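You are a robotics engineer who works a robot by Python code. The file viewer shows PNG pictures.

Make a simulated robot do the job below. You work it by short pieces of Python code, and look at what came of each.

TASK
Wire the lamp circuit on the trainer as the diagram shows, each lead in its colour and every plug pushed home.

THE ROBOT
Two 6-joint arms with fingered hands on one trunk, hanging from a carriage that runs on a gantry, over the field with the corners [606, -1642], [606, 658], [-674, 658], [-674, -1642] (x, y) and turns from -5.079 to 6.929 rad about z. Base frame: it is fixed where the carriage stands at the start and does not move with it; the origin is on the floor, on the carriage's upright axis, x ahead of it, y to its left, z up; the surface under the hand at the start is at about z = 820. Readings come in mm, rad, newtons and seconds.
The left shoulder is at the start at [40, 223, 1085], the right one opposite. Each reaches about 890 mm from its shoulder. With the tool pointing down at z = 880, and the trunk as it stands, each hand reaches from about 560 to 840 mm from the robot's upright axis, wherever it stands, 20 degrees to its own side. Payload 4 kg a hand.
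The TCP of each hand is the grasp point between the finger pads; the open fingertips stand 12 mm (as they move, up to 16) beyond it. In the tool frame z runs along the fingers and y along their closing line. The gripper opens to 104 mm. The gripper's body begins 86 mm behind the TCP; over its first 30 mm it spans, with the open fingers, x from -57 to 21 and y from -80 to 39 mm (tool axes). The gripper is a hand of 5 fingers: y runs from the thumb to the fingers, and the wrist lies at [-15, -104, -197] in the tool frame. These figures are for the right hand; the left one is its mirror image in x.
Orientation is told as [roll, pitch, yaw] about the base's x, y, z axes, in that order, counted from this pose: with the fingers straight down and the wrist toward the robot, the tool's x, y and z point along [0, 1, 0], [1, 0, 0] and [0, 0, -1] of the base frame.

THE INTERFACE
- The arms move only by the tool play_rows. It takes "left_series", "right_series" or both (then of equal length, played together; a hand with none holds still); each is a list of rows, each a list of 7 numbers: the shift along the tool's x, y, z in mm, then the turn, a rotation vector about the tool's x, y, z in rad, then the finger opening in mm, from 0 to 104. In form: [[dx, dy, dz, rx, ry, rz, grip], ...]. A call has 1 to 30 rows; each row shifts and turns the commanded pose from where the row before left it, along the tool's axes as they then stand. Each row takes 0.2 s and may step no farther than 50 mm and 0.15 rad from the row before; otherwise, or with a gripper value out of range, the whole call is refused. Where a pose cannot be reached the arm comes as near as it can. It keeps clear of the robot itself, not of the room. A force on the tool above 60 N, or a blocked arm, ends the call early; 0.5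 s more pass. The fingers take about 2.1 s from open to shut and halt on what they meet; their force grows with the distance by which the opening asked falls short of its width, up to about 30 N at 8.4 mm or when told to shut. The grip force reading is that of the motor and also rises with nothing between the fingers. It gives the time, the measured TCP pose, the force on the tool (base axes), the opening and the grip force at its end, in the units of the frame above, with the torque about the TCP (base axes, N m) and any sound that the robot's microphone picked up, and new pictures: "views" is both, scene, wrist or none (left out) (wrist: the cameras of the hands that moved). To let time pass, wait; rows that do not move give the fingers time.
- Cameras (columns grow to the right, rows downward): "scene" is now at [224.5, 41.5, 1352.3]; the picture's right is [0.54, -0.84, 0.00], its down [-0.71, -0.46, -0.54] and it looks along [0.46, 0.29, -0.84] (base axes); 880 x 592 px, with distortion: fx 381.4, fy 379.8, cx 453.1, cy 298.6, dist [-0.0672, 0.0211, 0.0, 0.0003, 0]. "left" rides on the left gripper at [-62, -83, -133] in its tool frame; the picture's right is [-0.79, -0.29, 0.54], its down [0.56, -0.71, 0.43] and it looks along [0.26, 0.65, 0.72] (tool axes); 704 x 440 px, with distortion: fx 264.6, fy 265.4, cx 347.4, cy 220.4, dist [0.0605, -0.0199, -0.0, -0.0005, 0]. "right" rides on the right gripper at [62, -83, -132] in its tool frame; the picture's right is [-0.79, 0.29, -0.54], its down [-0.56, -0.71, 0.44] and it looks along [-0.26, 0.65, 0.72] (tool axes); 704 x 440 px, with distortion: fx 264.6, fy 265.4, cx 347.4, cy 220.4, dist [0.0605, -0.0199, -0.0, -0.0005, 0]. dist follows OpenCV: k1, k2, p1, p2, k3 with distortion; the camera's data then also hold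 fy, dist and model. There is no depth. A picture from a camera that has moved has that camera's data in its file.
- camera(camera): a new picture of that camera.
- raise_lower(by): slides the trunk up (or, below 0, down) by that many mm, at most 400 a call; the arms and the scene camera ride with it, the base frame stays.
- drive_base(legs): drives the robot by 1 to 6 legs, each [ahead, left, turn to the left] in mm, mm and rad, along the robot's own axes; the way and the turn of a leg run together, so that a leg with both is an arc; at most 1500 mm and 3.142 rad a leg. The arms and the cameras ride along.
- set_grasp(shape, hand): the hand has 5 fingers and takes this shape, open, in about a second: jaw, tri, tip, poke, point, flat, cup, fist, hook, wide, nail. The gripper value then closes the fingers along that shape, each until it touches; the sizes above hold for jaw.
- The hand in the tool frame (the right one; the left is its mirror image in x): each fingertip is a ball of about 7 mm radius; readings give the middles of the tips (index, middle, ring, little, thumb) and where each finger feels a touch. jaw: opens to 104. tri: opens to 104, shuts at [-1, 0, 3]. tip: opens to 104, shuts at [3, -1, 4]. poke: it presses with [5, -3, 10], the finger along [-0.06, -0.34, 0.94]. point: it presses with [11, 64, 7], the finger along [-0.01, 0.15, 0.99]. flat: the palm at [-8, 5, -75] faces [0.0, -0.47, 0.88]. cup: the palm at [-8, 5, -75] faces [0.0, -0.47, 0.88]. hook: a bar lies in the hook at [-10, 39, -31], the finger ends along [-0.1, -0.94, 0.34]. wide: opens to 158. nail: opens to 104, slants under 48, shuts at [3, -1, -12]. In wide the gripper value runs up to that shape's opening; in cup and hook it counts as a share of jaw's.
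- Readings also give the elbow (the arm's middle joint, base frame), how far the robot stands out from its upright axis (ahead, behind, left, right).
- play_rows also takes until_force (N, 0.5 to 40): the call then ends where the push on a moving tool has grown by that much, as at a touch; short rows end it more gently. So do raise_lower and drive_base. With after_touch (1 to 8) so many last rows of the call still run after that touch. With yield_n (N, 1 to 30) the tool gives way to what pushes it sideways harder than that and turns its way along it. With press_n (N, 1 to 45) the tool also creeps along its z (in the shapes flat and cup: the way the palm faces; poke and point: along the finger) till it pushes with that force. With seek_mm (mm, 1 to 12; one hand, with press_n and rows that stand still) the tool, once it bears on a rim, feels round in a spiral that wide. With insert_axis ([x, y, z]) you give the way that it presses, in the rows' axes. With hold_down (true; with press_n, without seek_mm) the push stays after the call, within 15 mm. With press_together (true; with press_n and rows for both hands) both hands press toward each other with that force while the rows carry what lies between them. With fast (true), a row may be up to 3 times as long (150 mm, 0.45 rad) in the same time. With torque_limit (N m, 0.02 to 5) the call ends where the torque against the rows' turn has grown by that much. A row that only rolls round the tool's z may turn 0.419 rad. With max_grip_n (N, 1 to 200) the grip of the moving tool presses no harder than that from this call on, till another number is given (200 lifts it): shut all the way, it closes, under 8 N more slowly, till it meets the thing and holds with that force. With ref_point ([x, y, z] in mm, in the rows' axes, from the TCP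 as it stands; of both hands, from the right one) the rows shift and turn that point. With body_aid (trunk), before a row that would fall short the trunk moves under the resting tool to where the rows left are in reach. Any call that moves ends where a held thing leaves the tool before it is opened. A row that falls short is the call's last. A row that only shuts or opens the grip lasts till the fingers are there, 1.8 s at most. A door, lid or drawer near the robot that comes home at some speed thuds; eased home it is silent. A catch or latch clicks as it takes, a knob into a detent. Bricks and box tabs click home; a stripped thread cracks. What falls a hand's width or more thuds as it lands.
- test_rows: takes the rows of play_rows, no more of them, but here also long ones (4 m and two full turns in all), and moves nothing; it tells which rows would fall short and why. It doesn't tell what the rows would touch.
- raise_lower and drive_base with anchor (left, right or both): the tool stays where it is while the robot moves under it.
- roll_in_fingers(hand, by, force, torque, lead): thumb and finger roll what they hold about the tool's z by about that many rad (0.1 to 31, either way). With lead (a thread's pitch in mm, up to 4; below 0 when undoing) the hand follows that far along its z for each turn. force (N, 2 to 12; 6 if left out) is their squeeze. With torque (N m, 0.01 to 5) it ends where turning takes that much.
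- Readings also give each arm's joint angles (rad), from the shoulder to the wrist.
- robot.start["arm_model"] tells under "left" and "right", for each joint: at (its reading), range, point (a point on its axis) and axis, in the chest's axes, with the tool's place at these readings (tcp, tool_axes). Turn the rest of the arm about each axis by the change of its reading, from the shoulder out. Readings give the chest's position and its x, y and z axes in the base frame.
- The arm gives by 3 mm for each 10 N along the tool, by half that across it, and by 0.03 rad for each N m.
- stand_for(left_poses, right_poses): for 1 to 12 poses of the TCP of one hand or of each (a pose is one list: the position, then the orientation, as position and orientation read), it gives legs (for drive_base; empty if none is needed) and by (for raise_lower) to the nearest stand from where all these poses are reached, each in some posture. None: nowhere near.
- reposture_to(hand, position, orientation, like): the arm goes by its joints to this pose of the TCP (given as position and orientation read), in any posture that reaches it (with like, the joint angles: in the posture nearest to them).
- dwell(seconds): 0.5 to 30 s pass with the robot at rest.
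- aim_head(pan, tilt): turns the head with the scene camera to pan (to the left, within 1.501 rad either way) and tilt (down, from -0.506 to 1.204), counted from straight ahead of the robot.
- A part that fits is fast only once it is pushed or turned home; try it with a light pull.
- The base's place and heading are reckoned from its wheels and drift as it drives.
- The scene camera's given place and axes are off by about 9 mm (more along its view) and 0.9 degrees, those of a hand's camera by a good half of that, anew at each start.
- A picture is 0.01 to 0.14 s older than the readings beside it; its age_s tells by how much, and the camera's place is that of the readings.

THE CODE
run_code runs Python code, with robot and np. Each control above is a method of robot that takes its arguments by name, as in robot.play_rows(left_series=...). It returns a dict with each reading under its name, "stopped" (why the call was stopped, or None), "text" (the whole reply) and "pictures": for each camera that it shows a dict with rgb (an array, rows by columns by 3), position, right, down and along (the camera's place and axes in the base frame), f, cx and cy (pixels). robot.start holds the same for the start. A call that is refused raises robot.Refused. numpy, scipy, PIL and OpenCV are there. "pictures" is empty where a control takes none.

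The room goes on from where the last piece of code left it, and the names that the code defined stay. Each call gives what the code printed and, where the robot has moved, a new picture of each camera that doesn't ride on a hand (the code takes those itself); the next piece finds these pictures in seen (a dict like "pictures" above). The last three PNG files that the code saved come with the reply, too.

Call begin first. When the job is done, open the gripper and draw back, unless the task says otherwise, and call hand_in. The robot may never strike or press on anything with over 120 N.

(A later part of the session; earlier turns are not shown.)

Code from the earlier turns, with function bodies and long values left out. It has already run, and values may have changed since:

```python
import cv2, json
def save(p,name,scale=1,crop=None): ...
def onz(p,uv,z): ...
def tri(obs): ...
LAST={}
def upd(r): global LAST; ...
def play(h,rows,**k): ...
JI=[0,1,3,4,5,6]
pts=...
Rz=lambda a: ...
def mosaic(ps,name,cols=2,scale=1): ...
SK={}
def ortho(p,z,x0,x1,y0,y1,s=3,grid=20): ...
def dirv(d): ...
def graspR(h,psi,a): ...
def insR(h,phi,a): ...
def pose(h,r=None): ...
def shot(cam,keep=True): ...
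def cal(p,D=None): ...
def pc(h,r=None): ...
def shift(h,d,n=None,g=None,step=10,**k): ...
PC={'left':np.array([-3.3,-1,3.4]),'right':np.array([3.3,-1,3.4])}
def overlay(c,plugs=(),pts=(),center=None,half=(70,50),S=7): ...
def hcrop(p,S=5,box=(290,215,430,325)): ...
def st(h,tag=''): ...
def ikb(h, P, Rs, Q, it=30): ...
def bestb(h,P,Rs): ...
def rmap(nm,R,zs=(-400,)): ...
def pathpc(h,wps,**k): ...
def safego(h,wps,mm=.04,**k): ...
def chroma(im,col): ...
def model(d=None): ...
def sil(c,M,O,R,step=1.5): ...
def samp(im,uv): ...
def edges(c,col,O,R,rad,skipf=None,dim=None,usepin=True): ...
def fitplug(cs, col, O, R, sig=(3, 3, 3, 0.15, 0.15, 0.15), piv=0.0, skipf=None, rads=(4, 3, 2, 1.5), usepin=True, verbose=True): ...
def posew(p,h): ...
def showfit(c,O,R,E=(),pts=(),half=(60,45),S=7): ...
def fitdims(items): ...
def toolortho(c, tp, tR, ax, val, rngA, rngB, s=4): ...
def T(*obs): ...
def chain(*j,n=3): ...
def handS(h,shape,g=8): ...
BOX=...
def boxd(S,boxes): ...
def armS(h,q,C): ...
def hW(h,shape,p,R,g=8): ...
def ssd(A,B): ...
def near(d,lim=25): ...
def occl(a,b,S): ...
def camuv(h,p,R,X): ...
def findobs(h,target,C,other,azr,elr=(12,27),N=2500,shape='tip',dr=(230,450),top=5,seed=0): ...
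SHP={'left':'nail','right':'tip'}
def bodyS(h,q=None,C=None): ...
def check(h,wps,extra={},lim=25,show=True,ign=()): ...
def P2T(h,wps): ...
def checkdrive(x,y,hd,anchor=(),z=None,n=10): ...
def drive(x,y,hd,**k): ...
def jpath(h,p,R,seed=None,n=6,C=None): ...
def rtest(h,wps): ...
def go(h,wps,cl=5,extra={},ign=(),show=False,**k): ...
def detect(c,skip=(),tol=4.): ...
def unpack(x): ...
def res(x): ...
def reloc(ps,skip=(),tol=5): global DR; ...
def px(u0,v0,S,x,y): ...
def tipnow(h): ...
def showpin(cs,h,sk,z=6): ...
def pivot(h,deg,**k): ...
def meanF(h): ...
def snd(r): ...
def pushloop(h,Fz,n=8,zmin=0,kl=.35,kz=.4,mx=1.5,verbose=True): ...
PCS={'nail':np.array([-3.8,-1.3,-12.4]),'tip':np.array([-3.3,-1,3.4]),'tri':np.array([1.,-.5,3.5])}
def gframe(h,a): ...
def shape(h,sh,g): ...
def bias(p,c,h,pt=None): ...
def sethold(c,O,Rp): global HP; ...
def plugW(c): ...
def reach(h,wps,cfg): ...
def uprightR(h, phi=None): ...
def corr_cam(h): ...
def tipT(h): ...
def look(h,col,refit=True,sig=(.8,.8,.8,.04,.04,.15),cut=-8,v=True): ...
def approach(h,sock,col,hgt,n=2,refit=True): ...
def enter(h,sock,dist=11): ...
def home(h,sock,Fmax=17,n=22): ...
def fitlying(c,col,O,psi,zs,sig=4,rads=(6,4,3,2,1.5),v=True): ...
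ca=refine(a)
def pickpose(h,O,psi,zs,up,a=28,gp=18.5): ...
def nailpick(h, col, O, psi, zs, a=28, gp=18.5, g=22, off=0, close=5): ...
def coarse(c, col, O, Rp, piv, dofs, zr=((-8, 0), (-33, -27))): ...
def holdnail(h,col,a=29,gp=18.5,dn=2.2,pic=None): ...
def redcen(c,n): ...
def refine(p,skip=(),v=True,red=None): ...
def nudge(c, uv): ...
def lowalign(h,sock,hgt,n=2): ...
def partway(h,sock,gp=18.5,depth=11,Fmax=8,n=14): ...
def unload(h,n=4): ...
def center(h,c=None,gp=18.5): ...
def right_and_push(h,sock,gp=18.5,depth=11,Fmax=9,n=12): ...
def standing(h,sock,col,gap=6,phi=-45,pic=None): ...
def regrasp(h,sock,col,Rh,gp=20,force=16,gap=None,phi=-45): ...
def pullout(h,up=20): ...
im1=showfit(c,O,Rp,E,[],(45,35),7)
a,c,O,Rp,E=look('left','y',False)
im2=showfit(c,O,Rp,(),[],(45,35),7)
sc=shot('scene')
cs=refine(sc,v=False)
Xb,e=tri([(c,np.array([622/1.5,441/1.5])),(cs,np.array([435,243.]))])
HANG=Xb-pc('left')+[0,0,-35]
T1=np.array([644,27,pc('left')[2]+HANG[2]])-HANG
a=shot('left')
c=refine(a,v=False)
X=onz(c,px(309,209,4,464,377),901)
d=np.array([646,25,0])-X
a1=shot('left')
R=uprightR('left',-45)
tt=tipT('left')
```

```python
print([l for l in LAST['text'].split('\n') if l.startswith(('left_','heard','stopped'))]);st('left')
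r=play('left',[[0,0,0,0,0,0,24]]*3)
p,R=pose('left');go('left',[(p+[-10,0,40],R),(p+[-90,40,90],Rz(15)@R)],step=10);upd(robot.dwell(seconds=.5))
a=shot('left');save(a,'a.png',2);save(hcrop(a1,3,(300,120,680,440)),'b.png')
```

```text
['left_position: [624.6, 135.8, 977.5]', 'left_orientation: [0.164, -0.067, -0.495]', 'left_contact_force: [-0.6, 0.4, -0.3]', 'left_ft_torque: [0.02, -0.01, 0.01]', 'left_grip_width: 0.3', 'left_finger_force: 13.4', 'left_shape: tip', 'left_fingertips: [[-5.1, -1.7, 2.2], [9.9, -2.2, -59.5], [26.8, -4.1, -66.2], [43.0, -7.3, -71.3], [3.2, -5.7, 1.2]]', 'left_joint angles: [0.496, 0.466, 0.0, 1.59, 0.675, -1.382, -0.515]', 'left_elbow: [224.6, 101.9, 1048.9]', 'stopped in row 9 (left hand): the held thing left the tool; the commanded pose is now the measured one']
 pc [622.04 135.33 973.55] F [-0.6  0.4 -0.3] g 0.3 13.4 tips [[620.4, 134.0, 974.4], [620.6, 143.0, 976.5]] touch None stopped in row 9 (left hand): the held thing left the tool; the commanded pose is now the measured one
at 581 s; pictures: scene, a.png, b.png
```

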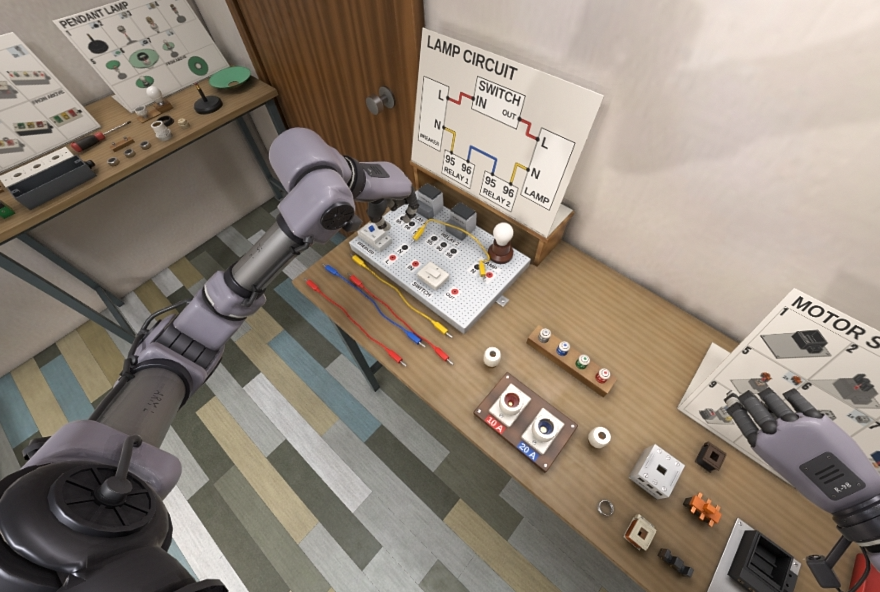

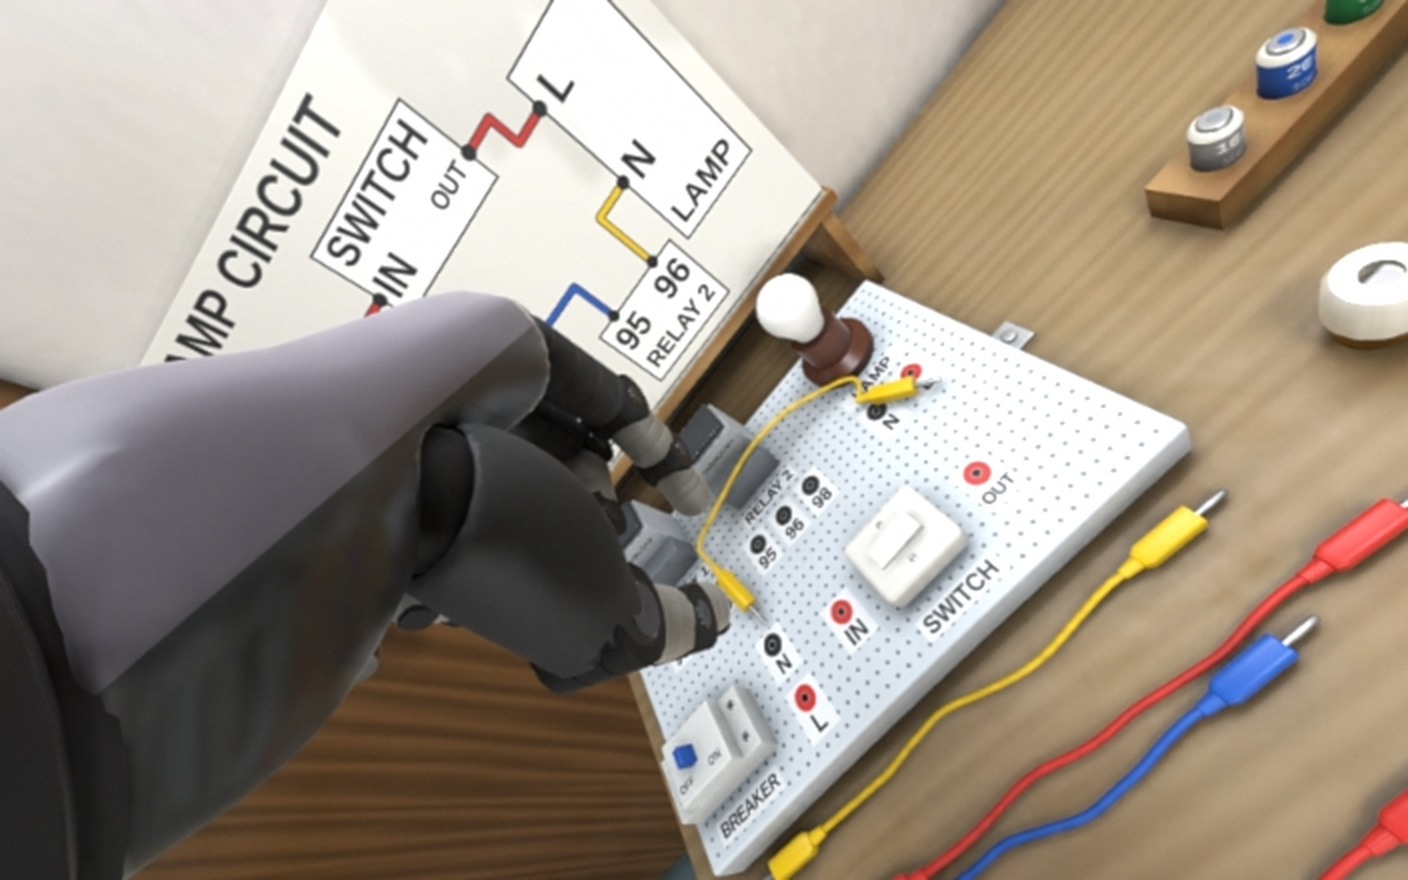

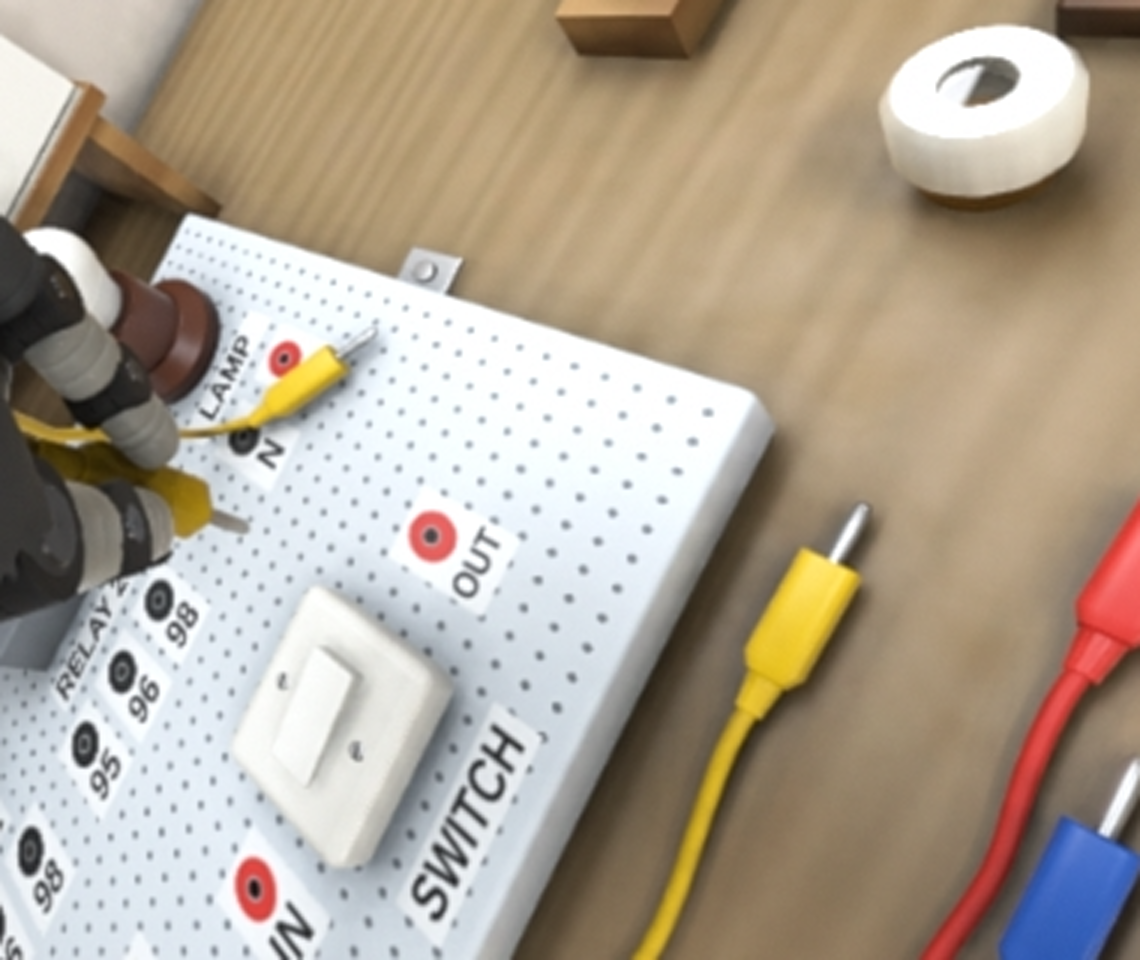

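```python
import inspect
names=[k for k,v in globals().items() if callable(v) and getattr(v,'__module__',None) in (None,'__main__',__name__) ]
s=shot('scene');a=shot('left')
save(s['rgb'],'s.png') if False else None
from PIL import Image
Image.fromarray(np.asarray(s['rgb'])).resize((1760,1184),Image.LANCZOS).save('s.png')
Image.fromarray(np.asarray(a['rgb'])).resize((1408,880),Image.LANCZOS).save('a.png')
```

```text
at 581 s; pictures: s.png, a.png
```

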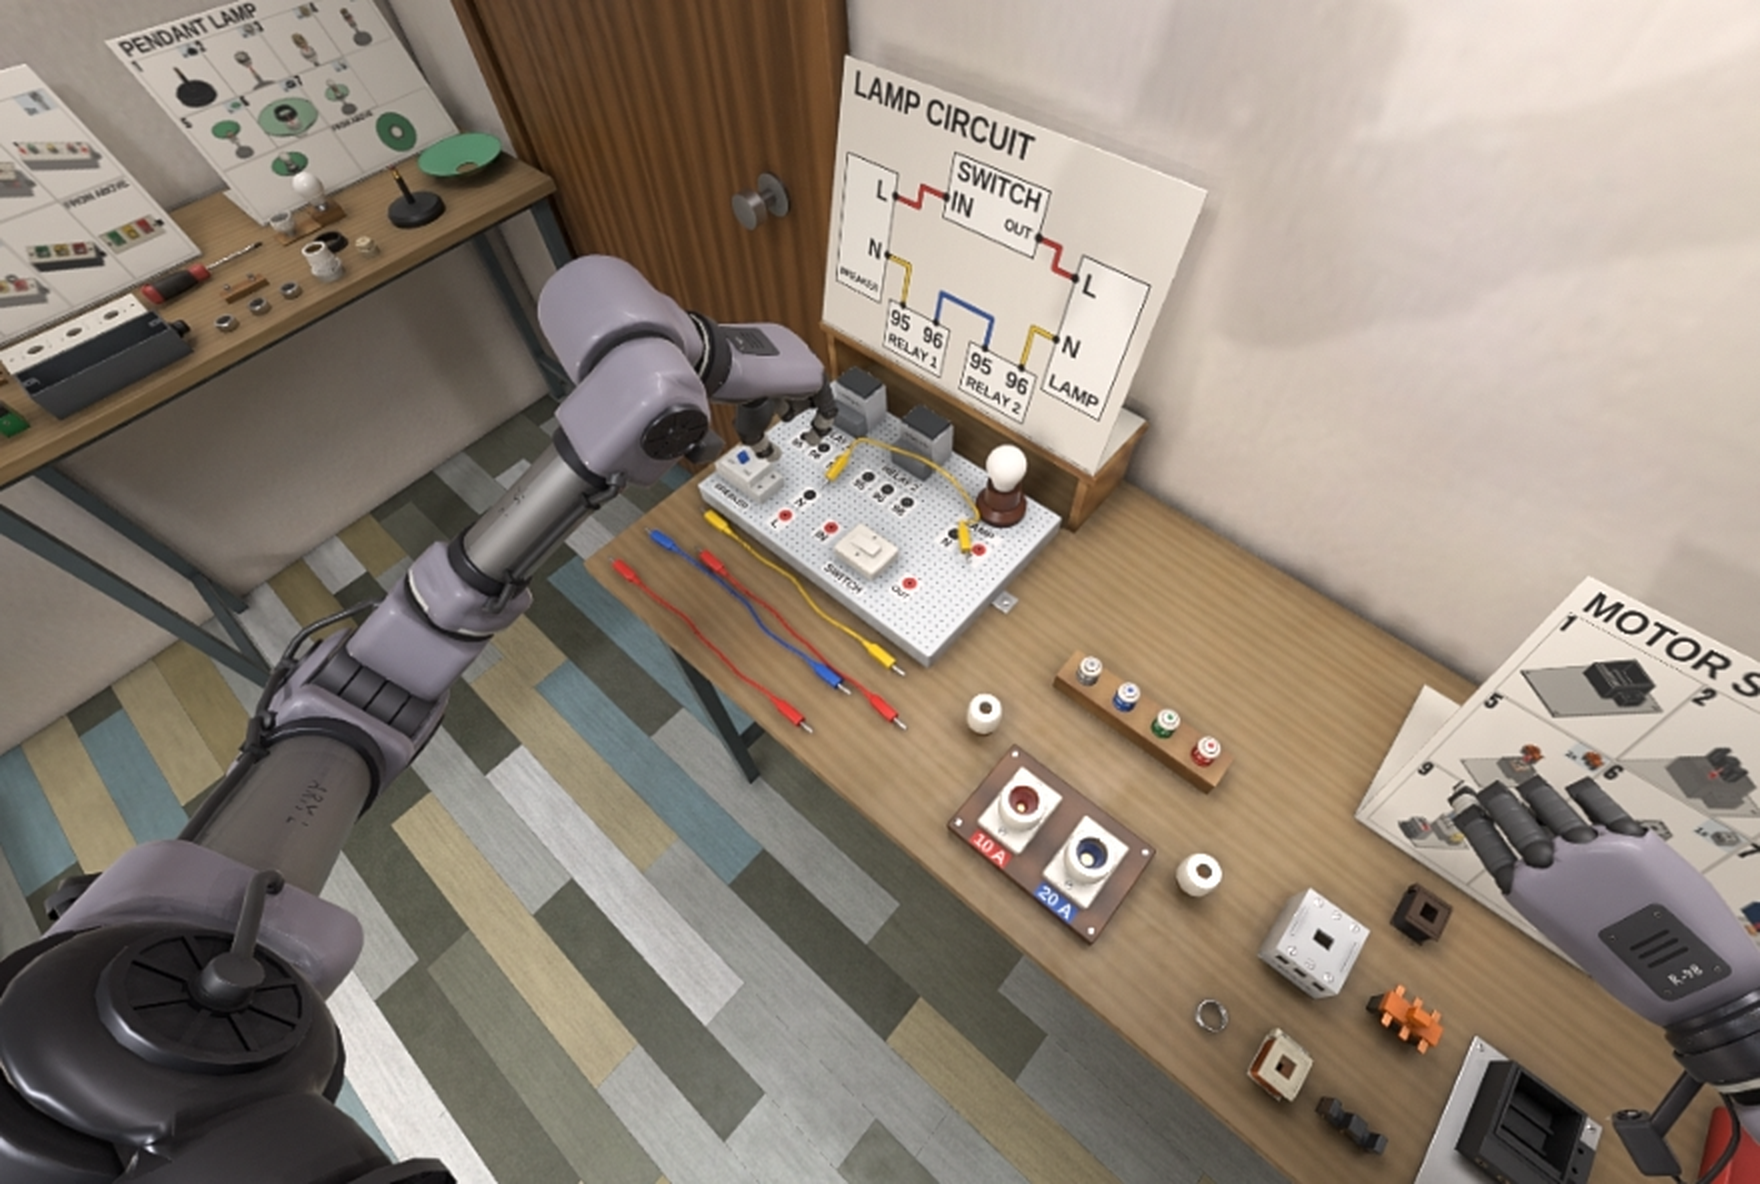

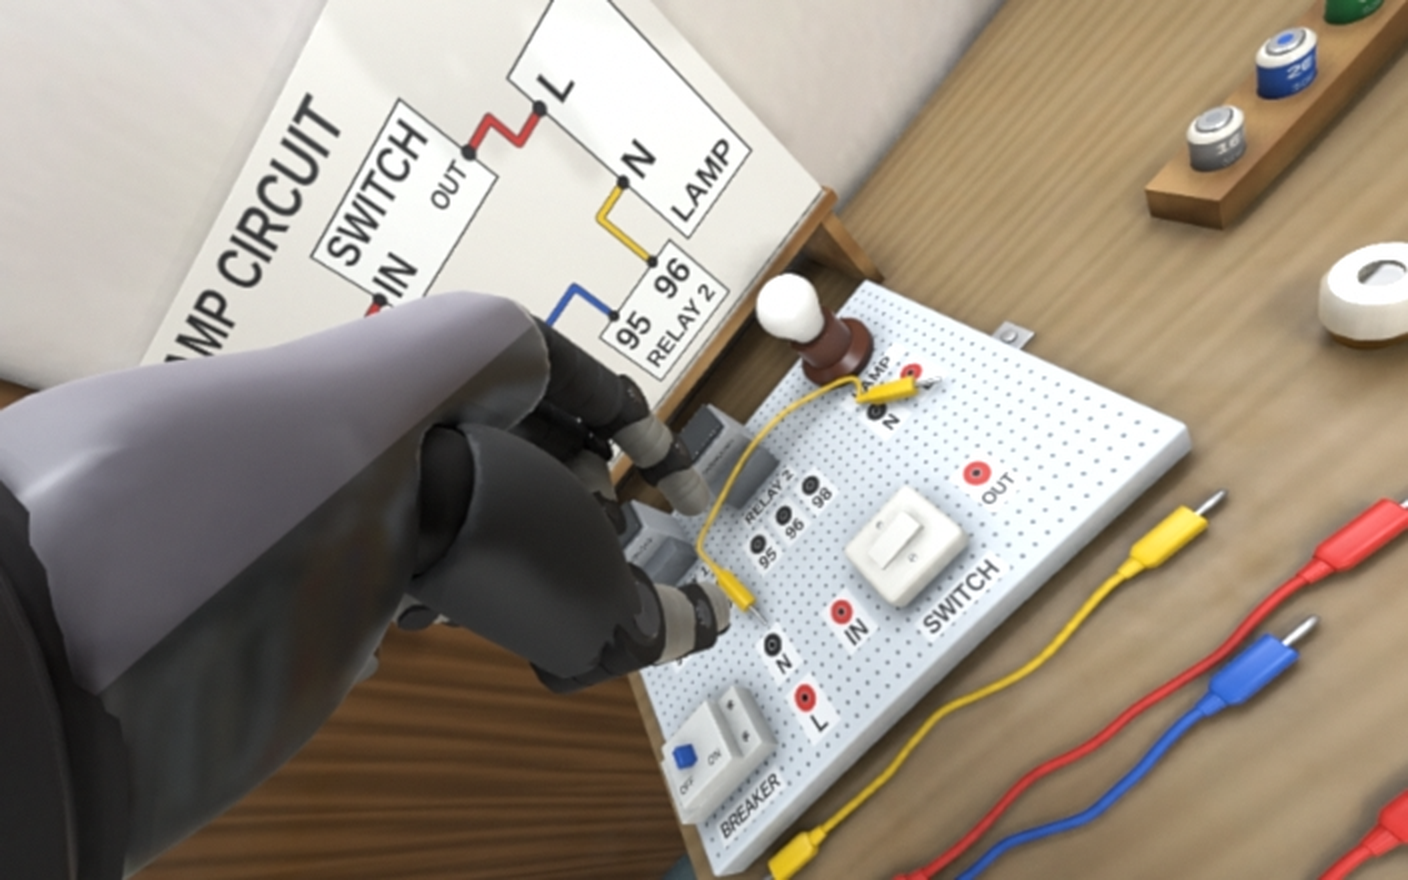

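```python
cs=refine(s,{'LN','LL'});ca=refine(a,{'LN','LL'})
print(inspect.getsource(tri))
# plug 1: pin tip, face, rear
pts={'tip1':((968,562),(940,380)),'face1':((965,551),(915,386)),'rear1':((962,524),(872,395)),'face2':((832,476),(748,606)),'rear2':((843,457),(724,576))}
for k,(u1,u2) in pts.items():
    u1=(np.array(u1)+.5)/2-.5;u2=(np.array(u2)+.5)/2-.5
    print(k,onz(cs,u1,856),onz(ca,u2,856))
o1=ortho(cs,856,600,760,0,320,s=4);o2=ortho(ca,856,600,760,0,320,s=4)
save(np.vstack([o1,o2]),'o.png')
```

```text
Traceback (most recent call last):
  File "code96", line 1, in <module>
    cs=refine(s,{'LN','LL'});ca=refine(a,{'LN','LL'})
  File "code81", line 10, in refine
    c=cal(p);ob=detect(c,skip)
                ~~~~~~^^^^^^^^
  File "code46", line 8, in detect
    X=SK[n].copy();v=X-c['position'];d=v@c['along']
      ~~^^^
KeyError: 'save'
at 581 s; pictures: none, as the robot has not moved
```

```python
names=list(SK)
cs=refine(s,{'LN','LL'});ca=refine(a,{'LN','LL'})
pts={'tip1':((968,562),(940,380)),'face1':((965,551),(915,386)),'rear1':((962,524),(872,395)),'face2':((832,476),(748,606)),'rear2':((843,457),(724,576))}
for k,(u1,u2) in pts.items():
    u1=(np.array(u1)+.5)/2-.5;u2=(np.array(u2)+.5)/2-.5
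    print(k,onz(cs,u1,856),onz(ca,u2,856))
o1=ortho(cs,856,600,760,0,320,s=4);o2=ortho(ca,856,600,760,0,320,s=4)
save(np.vstack([o1,o2]),'o.png')
```

```text
scene 8 sockets; shift [ 0.23  0.14 -0.23] [-0.6  1.4 -0.5] err 0.16
left 7 sockets; shift [0.44 0.05 1.06] [ 0.9  1.1 -1.2] err 0.19
tip1 [655.45  51.14 856.  ] [654.12  50.07 856.  ]
face1 [665.45  63.45 856.  ] [666.04  62.09 856.  ]
rear1 [694.19  90.76 856.  ] [689.38  83.99 856.  ]
face2 [649.44 261.32 856.  ] [645.25 263.64 856.  ]
rear2 [681.48 272.8  856.  ] [680.78 267.72 856.  ]
at 581 s; pictures: o.png
```

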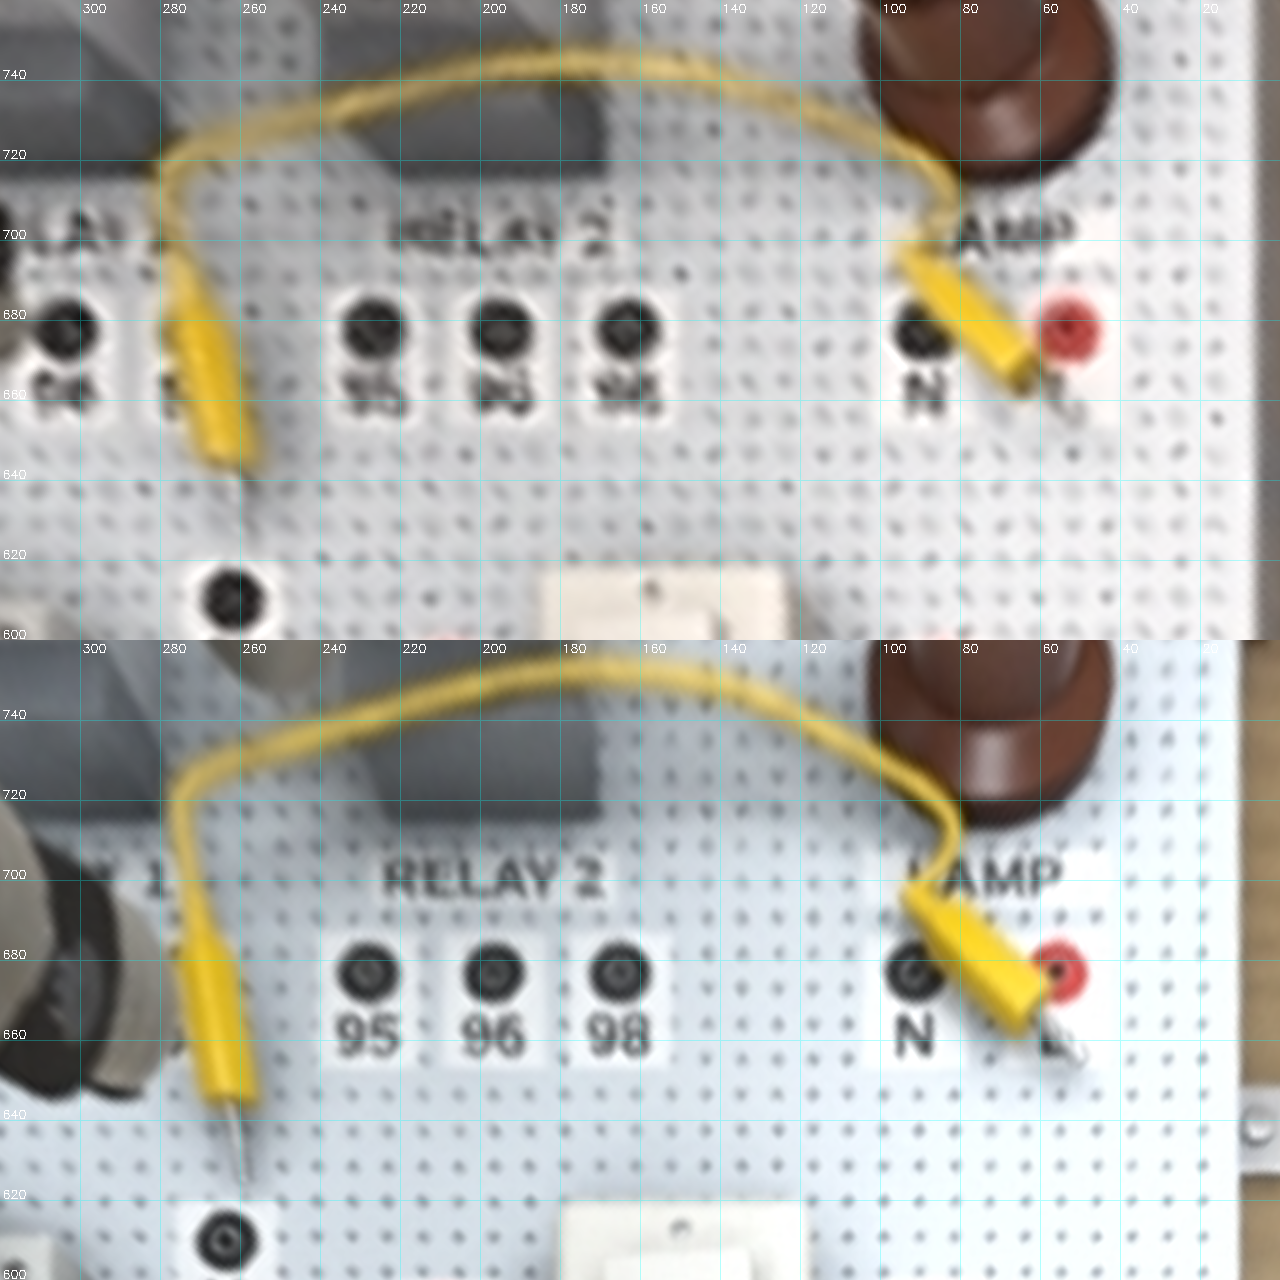

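```python
def cyl(S,c,r,z1):
    q=np.c_[np.linalg.norm(S[:,:2]-c,axis=1)-r,S[:,2]-z1]
    return (np.linalg.norm(np.maximum(q,0),axis=1)+np.minimum(q.max(1),0)-S[:,3]).min()
SHP['left']='nail';PC['left']=PCS['nail'].copy()
for psi in (225,235,245):
  for a_ in (29,15):
    X,R=pickpose('left',np.array([666,63,856.]),psi,850,0,a_,18.5)
    S=hW('left','nail',X-R@PC['left'],R,22)
    print(psi,a_,near(boxd(S,BOX),30),'lampbase',cyl(S,[749,73],28,866).round(1),'lamp',cyl(S,[749,73],22,951).round(1),reach('left',[(X,R)],(20,-281,1,1300)))
def plugbox(n): x,y,_=SK[n];return (x-7,x+7,y-7,y+7,850,896)
def inscl(h,sock,phi,th,occ,gp=18.5,depth=11,g=12):
    sh,pc_=SHP[h],PC[h].copy();SHP[h]='nail';PC[h]=PCS['nail']*([1,1,1] if h=='left' else [-1,1,1])
    R=insR(h,phi,th);X=SK[sock]+[0,0,gp+17.8-depth];S=hW(h,'nail',X-R@PC[h],R,g);SHP[h],PC[h]=sh,pc_
    return near(boxd(S,{**BOX,**{'p'+n:plugbox(n) for n in occ}}),18)
for sock,occ in [('R2_96',[]),('LN',['R2_96']),('R1_96',['R2_95','R2_96']),('LL',['LN']),('OUT',['LL','LN'])]:
    for phi in (-15,-30,-45,-60,-75):
        print(sock,phi,[inscl('left',sock,phi,th,occ) for th in (33,40)])
SHP['left']='tip';PC['left']=PCS['tip'].copy()
```

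```text
225 29 {'lamp': -15, 'lampb': -8, 'board': 0, 'easel': 12, 'r2b': 17, 'sw': 24, 'r2a': 26, 'table': 30} lampbase -2.0 lamp -7.6 (array([-1.]), array([0.]))
225 15 {'lamp': -6, 'lampb': -1, 'board': 0, 'easel': 20, 'sw': 22, 'table': 30} lampbase 2.0 lamp -5.3 (array([-1.]), array([0.]))
235 29 {'lampb': -5, 'lamp': -5, 'board': 0, 'sw': 18, 'r2b': 19, 'r2a': 22, 'easel': 23, 'table': 30} lampbase -4.4 lamp -4.5 (array([-1.]), array([0.]))
235 15 {'lamp': -2, 'lampb': -2, 'board': 0, 'sw': 18, 'table': 30, 'easel': 30} lampbase -1.5 lamp 0.1 (array([0.58]), array([0.14]))
245 29 {'lampb': -5, 'lamp': -4, 'board': 0, 'sw': 15, 'r2a': 15, 'r2b': 21, 'table': 30} lampbase -5.8 lamp -5.1 (array([-1.]), array([0.]))
245 15 {'lamp': -2, 'lampb': -2, 'board': 0, 'sw': 17, 'table': 30} lampbase -3.4 lamp -3.0 (array([0.68]), array([0.28]))
R2_96 -15 [{'r2a': 0, 'board': 3, 'r2b': 8, 'sw': 12}, {'r2a': 0, 'r2b': 7, 'sw': 16, 'board': 17}]
R2_96 -30 [{'board': 3, 'r2a': 3, 'sw': 13, 'r2b': 17, 'rocker': 18}, {'r2a': 3, 'r2b': 15, 'board': 17}]
R2_96 -45 [{'board': 8, 'r2a': 9, 'rocker': 16, 'sw': 17}, {'r2a': 9, 'board': 17}]
R2_96 -60 [{'board': 13, 'r2a': 16}, {'r2a': 15, 'board': 17}]
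R2_96 -75 [{'board': 11}, {'board': 17}]
LN -15 [{'lamp': -2, 'lampb': 10, 'board': 16}, {'lamp': -3, 'lampb': 10, 'board': 17}]
LN -30 [{'board': 5, 'lamp': 6, 'lampb': 12}, {'lamp': 5, 'lampb': 12, 'board': 17}]
LN -45 [{'board': 8, 'lamp': 16, 'lampb': 16, 'sw': 17}, {'lamp': 14, 'lampb': 16, 'board': 17}]
LN -60 [{'board': 14, 'sw': 14}, {'board': 17, 'sw': 17}]
LN -75 [{'board': 11, 'sw': 15}, {'board': 17}]
R1_96 -15 [{'sw': -15, 'rocker': -4, 'r1a': 0, 'board': 3, 'pR2_95': 6, 'r1b': 8}, {'r1a': 0, 'sw': 3, 'rocker': 4, 'r1b': 7, 'pR2_95': 14, 'board': 17}]
R1_96 -30 [{'board': 3, 'r1a': 3, 'pR2_95': 5, 'brk2': 16, 'r1b': 17}, {'r1a': 3, 'pR2_95': 12, 'r1b': 16, 'brk2': 17, 'board': 17}]
R1_96 -45 [{'pR2_95': 8, 'board': 8, 'r1a': 9, 'brk2': 11}, {'r1a': 9, 'pR2_95': 13, 'brk2': 15, 'board': 17}]
R1_96 -60 [{'brk2': 9, 'pR2_95': 13, 'board': 13, 'r1a': 16, 'lever': 16}, {'pR2_95': 15, 'brk2': 15, 'r1a': 15, 'board': 17}]
R1_96 -75 [{'lever': 6, 'brk2': 9, 'board': 11, 'pR2_95': 15}, {'pR2_95': 16, 'brk2': 17, 'lever': 17, 'board': 17}]
LL -15 [{'holder': 5, 'lamp': 9, 'lampb': 10, 'board': 16}, {'lamp': 8, 'holder': 9, 'lampb': 10, 'board': 17}]
LL -30 [{'cap': -1, 'lampb': 13, 'pLN': 15, 'lamp': 16, 'board': 16}, {'cap': 11, 'lampb': 13, 'pLN': 15, 'lamp': 15, 'board': 17}]
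LL -45 [{'board': 9, 'pLN': 10}, {'pLN': 10, 'board': 17}]
LL -60 [{'pLN': 5, 'board': 13}, {'pLN': 5, 'board': 17}]
LL -75 [{'pLN': -3, 'board': 11}, {'pLN': -3, 'board': 17}]
OUT -15 [{'cap': -5, 'board': 16}, {'cap': 9, 'board': 17}]
OUT -30 [{'sw': 14, 'board': 16}, {'sw': 14, 'board': 17}]
OUT -45 [{'sw': 5, 'board': 16}, {'sw': 6, 'board': 17}]
OUT -60 [{'sw': -2, 'rocker': 11, 'board': 16}, {'sw': -1, 'rocker': 11, 'board': 17}]
OUT -75 [{'sw': -3, 'rocker': 2, 'board': 16}, {'sw': -2, 'rocker': 2, 'board': 17}]
at 581 s; pictures: none, as the robot has not moved
```

```python
SHP['left']='nail';PC['left']=PCS['nail'].copy()
for psi in (215,225,235):
  for a_ in (-10,0,8):
   for gp in (8,14):
    X=np.r_[np.array([666,63.])-dirv(225)[:2]*gp,857];R=graspR('left',psi,a_)
    S=hW('left','nail',X-R@PC['left'],R,20)
    print(psi,a_,gp,near(boxd(S,{k:v for k,v in BOX.items() if 'lamp' not in k}),20),'lampbase',cyl(S,[749,73],28,866).round(1),'lamp',cyl(S,[749,73],22,951).round(1),reach('left',[(X,R)],(20,-281,1,1300))[0],reach('left',[(X,R)],(100,-100,-25,1300))[0])
SHP['left']='tip';PC['left']=PCS['tip'].copy()
print(JI,LAST['left_joint angles'],[ (j['range']) for j in robot.start['arm_model']['left']['joints']] if 'joints' in robot.start['arm_model']['left'] else robot.start['arm_model']['left'])
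save(a,'a.png',5,(380,120,520,230))
```

```text
215 -10 8 {'board': -1, 'sw': 19} lampbase 18.5 lamp 8.0 [0.66] [0.54]
215 -10 14 {'board': -1, 'sw': 20} lampbase 16.5 lamp 4.9 [0.66] [0.55]
215 0 8 {'board': -1} lampbase 11.3 lamp 0.2 [0.67] [0.59]
215 0 14 {'board': -1} lampbase 9.7 lamp -1.4 [0.67] [0.6]
215 8 8 {'board': 0} lampbase 5.5 lamp -3.4 [-1.] [0.64]
215 8 14 {'board': 0} lampbase 4.0 lamp -4.9 [-1.] [0.66]
225 -10 8 {'board': -1} lampbase 18.8 lamp 12.0 [0.63] [0.54]
225 -10 14 {'board': -1} lampbase 14.3 lamp 9.4 [0.63] [0.55]
225 0 8 {'board': -1} lampbase 13.4 lamp 6.9 [0.66] [0.56]
225 0 14 {'board': -1} lampbase 10.6 lamp 4.3 [0.66] [0.58]
225 8 8 {'board': 0} lampbase 8.5 lamp 3.3 [0.67] [0.6]
225 8 14 {'board': 0} lampbase 7.0 lamp 0.9 [0.64] [0.62]
235 -10 8 {'board': -1} lampbase 13.2 lamp 16.1 [0.59] [0.55]
235 -10 14 {'board': -1} lampbase 7.5 lamp 11.5 [0.59] [0.56]
235 0 8 {'board': -1} lampbase 10.8 lamp 11.0 [0.63] [0.55]
235 0 14 {'board': -1} lampbase 5.2 lamp 6.7 [0.64] [0.56]
235 8 8 {'board': 0} lampbase 8.5 lamp 6.4 [0.66] [0.57]
235 8 14 {'board': 0} lampbase 3.3 lamp 3.0 [0.66] [0.59]
[0, 1, 3, 4, 5, 6] [0.274, 0.862, 0.0, 2.033, 0.796, -1.429, 0.058] {'at': [0.30351, 2.10417, 0.0, 2.30453, 1.72997, -0.96377, 0.78051], 'range': [[-1.15192, 2.96706], [-0.40143, 2.56563], [0.0, 0.0], [0.03491, 2.51327], [-2.86234, 2.86234], [-2.00713, 2.00713], [-3.00197, 3.00197]], 'point': [[40.0, 152.3, 0.0], [40.0, 223.0, 0.0], [24.3, 311.9, 50.1], [16.6, 519.3, 176.1], [112.6, 481.7, 182.9], [317.9, 405.1, 187.7], [351.0, 405.1, 143.8]], 'axis': [[0.0, -1.0, 0.0], [0.9543, 0.0, 0.2989], [0.0, 0.0, 0.0], [0.2574, 0.5085, -0.8217], [-0.8105, 0.5766, 0.103], [-0.5603, -0.712, -0.4232], [-0.6025, -0.0003, 0.7981]], 'slides': [False, False, False, False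, False, False, False], 'tcp': [422.6, 390.1, -9.4], 'tool_axes': [[-0.0018, 1.0, -0.001], [1.0, 0.0018, 0.0009], [0.0009, -0.001, -1.0]]}
at 581 s; pictures: a.png
```

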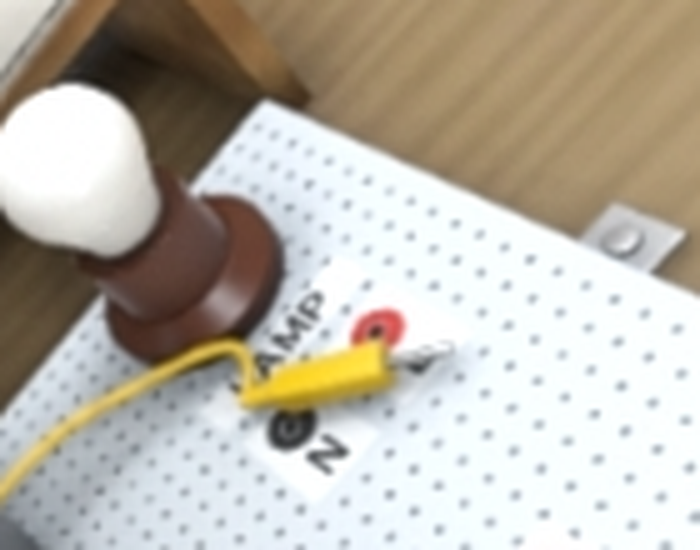

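```python
h='left'
shape(h,'nail',22)
BOX0=dict(BOX)
BOX['lamp']=(730,770,54,92,800,951);BOX['lampb']=(724,776,50,96,800,865)
O1=np.array([666,63,856.]);psi=226
X,R=pickpose(h,O1,psi,850,35,-6,12)
w=P2T(h,[(X+[-30,20,90],R),(X,R)])
go(h,w,cl=5,show=True)
upd(robot.dwell(seconds=.5));a=shot(h);s=shot('scene');reloc([s,a],skip={'LN','LL'})
c=cal(a);O1,psi,Rl,E=fitlying(c,'y',O1,psi,850,sig=4)
save(np.hstack([showfit(c,O1,Rl,E),cv2.resize(np.asarray(a['rgb']),(1008,630))]),'a.png');st(h)
```

```text
ok  m0.52 e0.000 sv0.30 [ 0.6  0.3  1.5  0.6 -1.4 -0.6] {}
ok  m0.63 e0.000 sv0.43 [ 0.6  0.2  1.2  0.6 -1.2 -0.7] {'lamp': 11}
drift [0.25 0.47] 0.02 [3, 2] res 0.29 0.11
lying plug face [667.05  62.54 856.  ] psi -132.8 66
 pc [674.56  69.74 893.08] F [-0.64  0.42  0.15] g 22.6 0.0 tips [[689.0, 55.9, 893.2], [660.8, 81.9, 892.4]] touch None
at 587 s; pictures: scene, a.png
```

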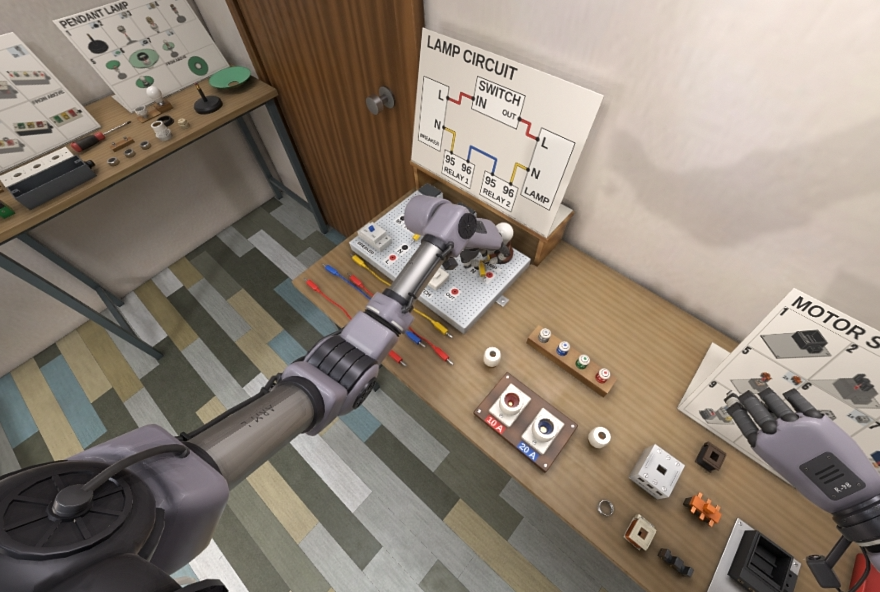

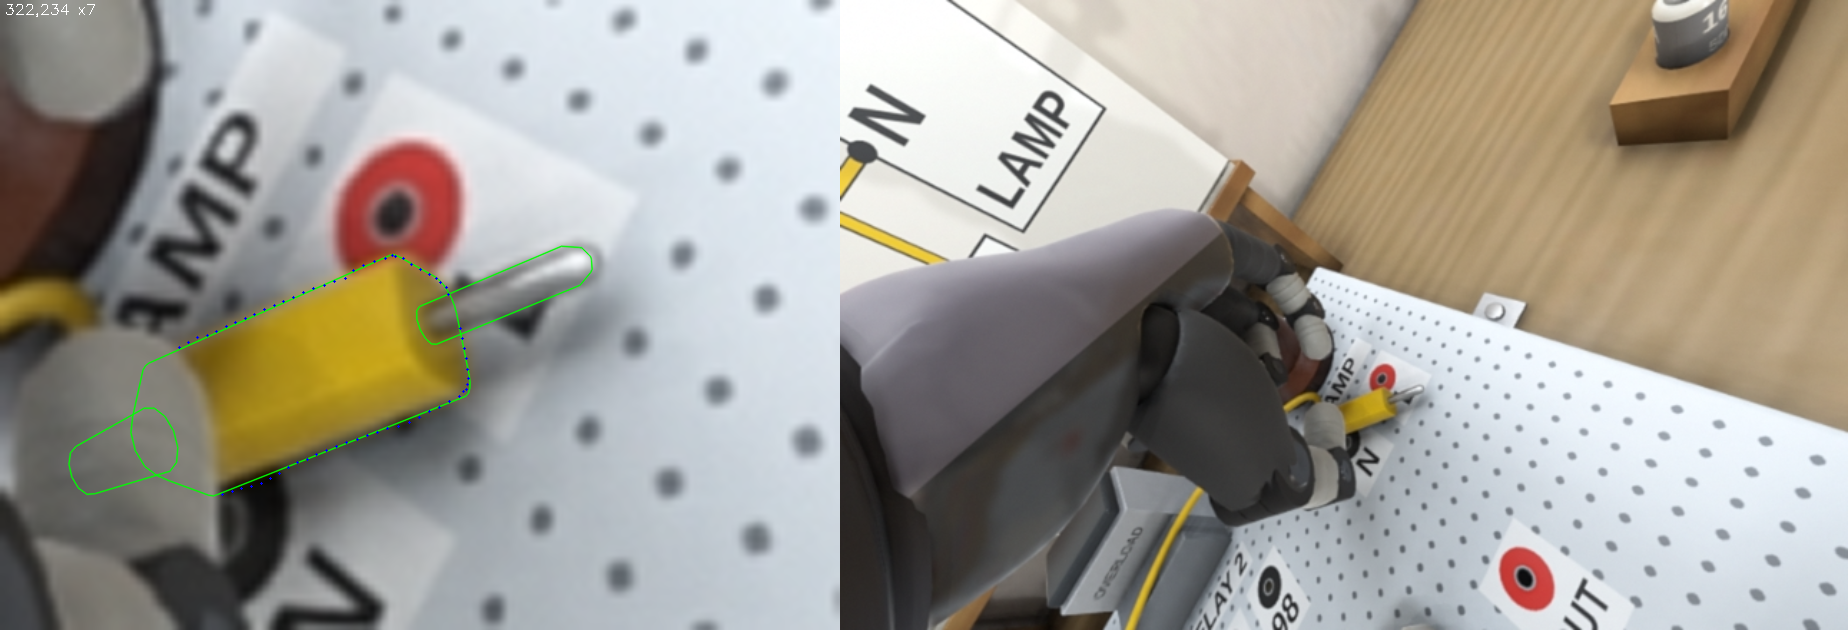

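```python
ok=nailpick(h,'y',O1,psi,850,a=-6,gp=13,g=22)
if ok:
    shift(h,(0,0,12),step=4);st(h,'lifted')
    play(h,[[0,0,0,0,0,0,0]]*2,max_grip_n=12);st(h)
a=shot(h);save(np.hstack([hcrop(a),cv2.resize(np.asarray(a['rgb']),(880,550))]),'a.png')
```

```text
lying plug face [667.15  62.54 856.  ] psi -132.7 66
down pc [676.93  72.44 858.09] F [0.6 0.7 1.3] g 23.1 0.1 tips [[691.7, 59.0, 858.0], [662.8, 84.2, 857.6]] touch [(4, [665.8, 79.0, 849.3])] stopped in row 10 (left hand): the force on the tool changed by as much as was asked; the commanded pose now lies on the row's line, as far along as the tool got 
closed pc [675.01  71.97 857.39] F [-1.2  -0.36  2.77] g 7.6 5.4 tips [[681.5, 64.7, 857.1], [665.9, 81.4, 858.9]] touch [(0, [678.1, 67.8, 856.2]), (4, [669.1, 76.9, 857.1])]  
lifted pc [675.74  72.27 867.8 ] F [-0.4  0.2  0.4] g 6.8 5.1 tips [[682.2, 65.0, 867.5], [666.6, 81.7, 869.4]] touch [(0, [679.0, 69.6, 868.0]), (4, [671.1, 77.7, 868.3])]  
 pc [675.54  72.17 867.6 ] F [-0.04 -0.02 -0.44] g 5.2 12.0 tips [[681.5, 65.8, 867.4], [667.6, 81.5, 868.6]] touch [(0, [678.4, 69.3, 867.4]), (4, [671.0, 78.0, 867.9])]
at 598 s; pictures: scene, a.png
```

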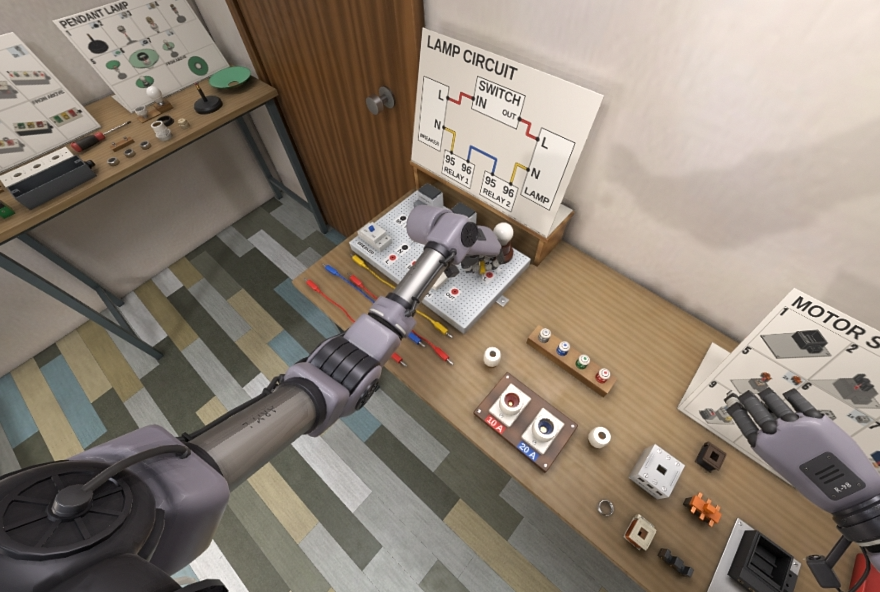

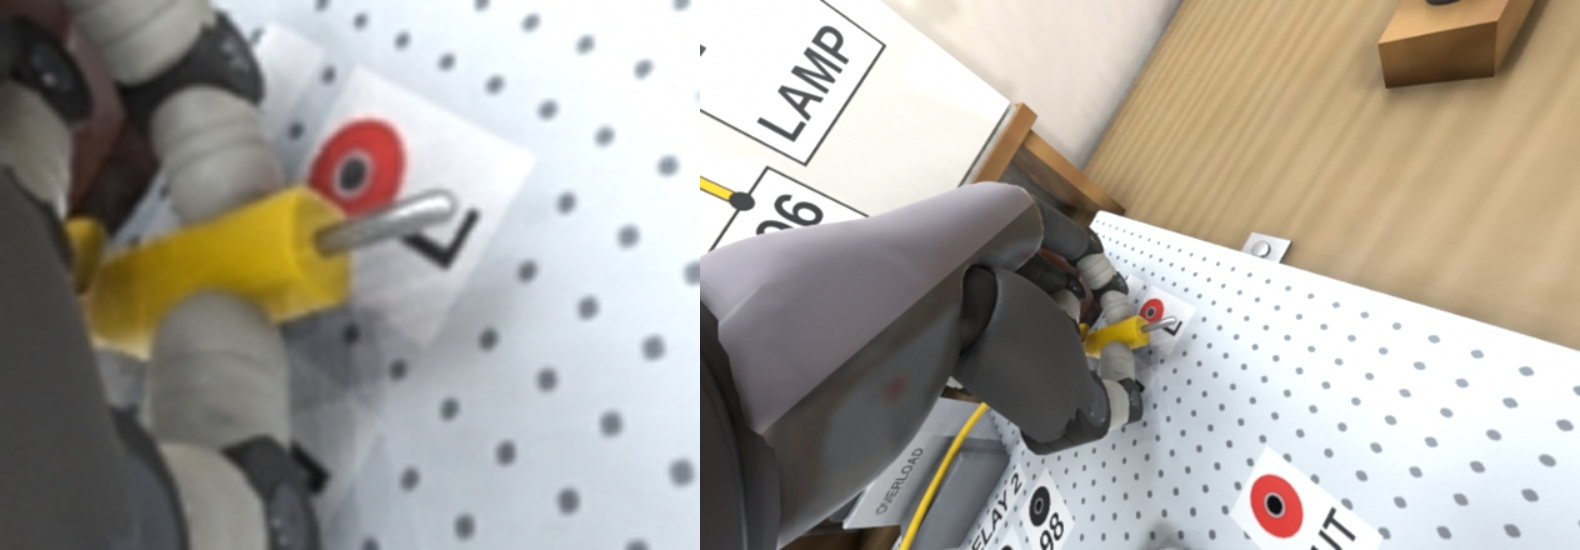

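```python
def setdown(h,zs,g=22,up=30):
    r=shift(h,(0,0,-(pc(h)[2]-zs-5.5)),step=1,until_force=1.5);st(h,'down')
    play(h,[[0,0,0,0,0,0,0]]*2,max_grip_n=4)
    play(h,[[0,0,0,0,0,0,g]]*4);st(h,'open')
    shift(h,(0,0,up),step=5)
R=graspR(h,266,-3)
go(h,P2T(h,[((650,60,869),R)]),cl=4,step=6,astep=.05)
setdown(h,850)
upd(robot.dwell(seconds=.5));a=shot(h);c=cal(a);O1,psi,Rl,E=fitlying(c,'y',[649,47],266,850,sig=4)
save(np.hstack([showfit(c,O1,Rl,E),cv2.resize(np.asarray(a['rgb']),(1008,630))]),'a.png')
```

```text
down pc [650.91  60.78 858.14] F [-0.2 -0.2  0.7] g 5.8 12.1 tips [[659.5, 59.5, 858.0], [638.8, 63.2, 859.0]] touch [(0, [654.8, 60.3, 858.1]), (4, [643.9, 61.4, 858.3])]  
open pc [649.51  60.67 858.24] F [-0.07 -0.15  1.1 ] g 25.2 0.1 tips [[668.4, 59.5, 858.2], [628.7, 61.2, 858.3]] touch [(4, [633.8, 57.1, 850.4])]  
lying plug face [646.41  47.41 856.  ] psi -96.3 65
at 609 s; pictures: scene, a.png
```

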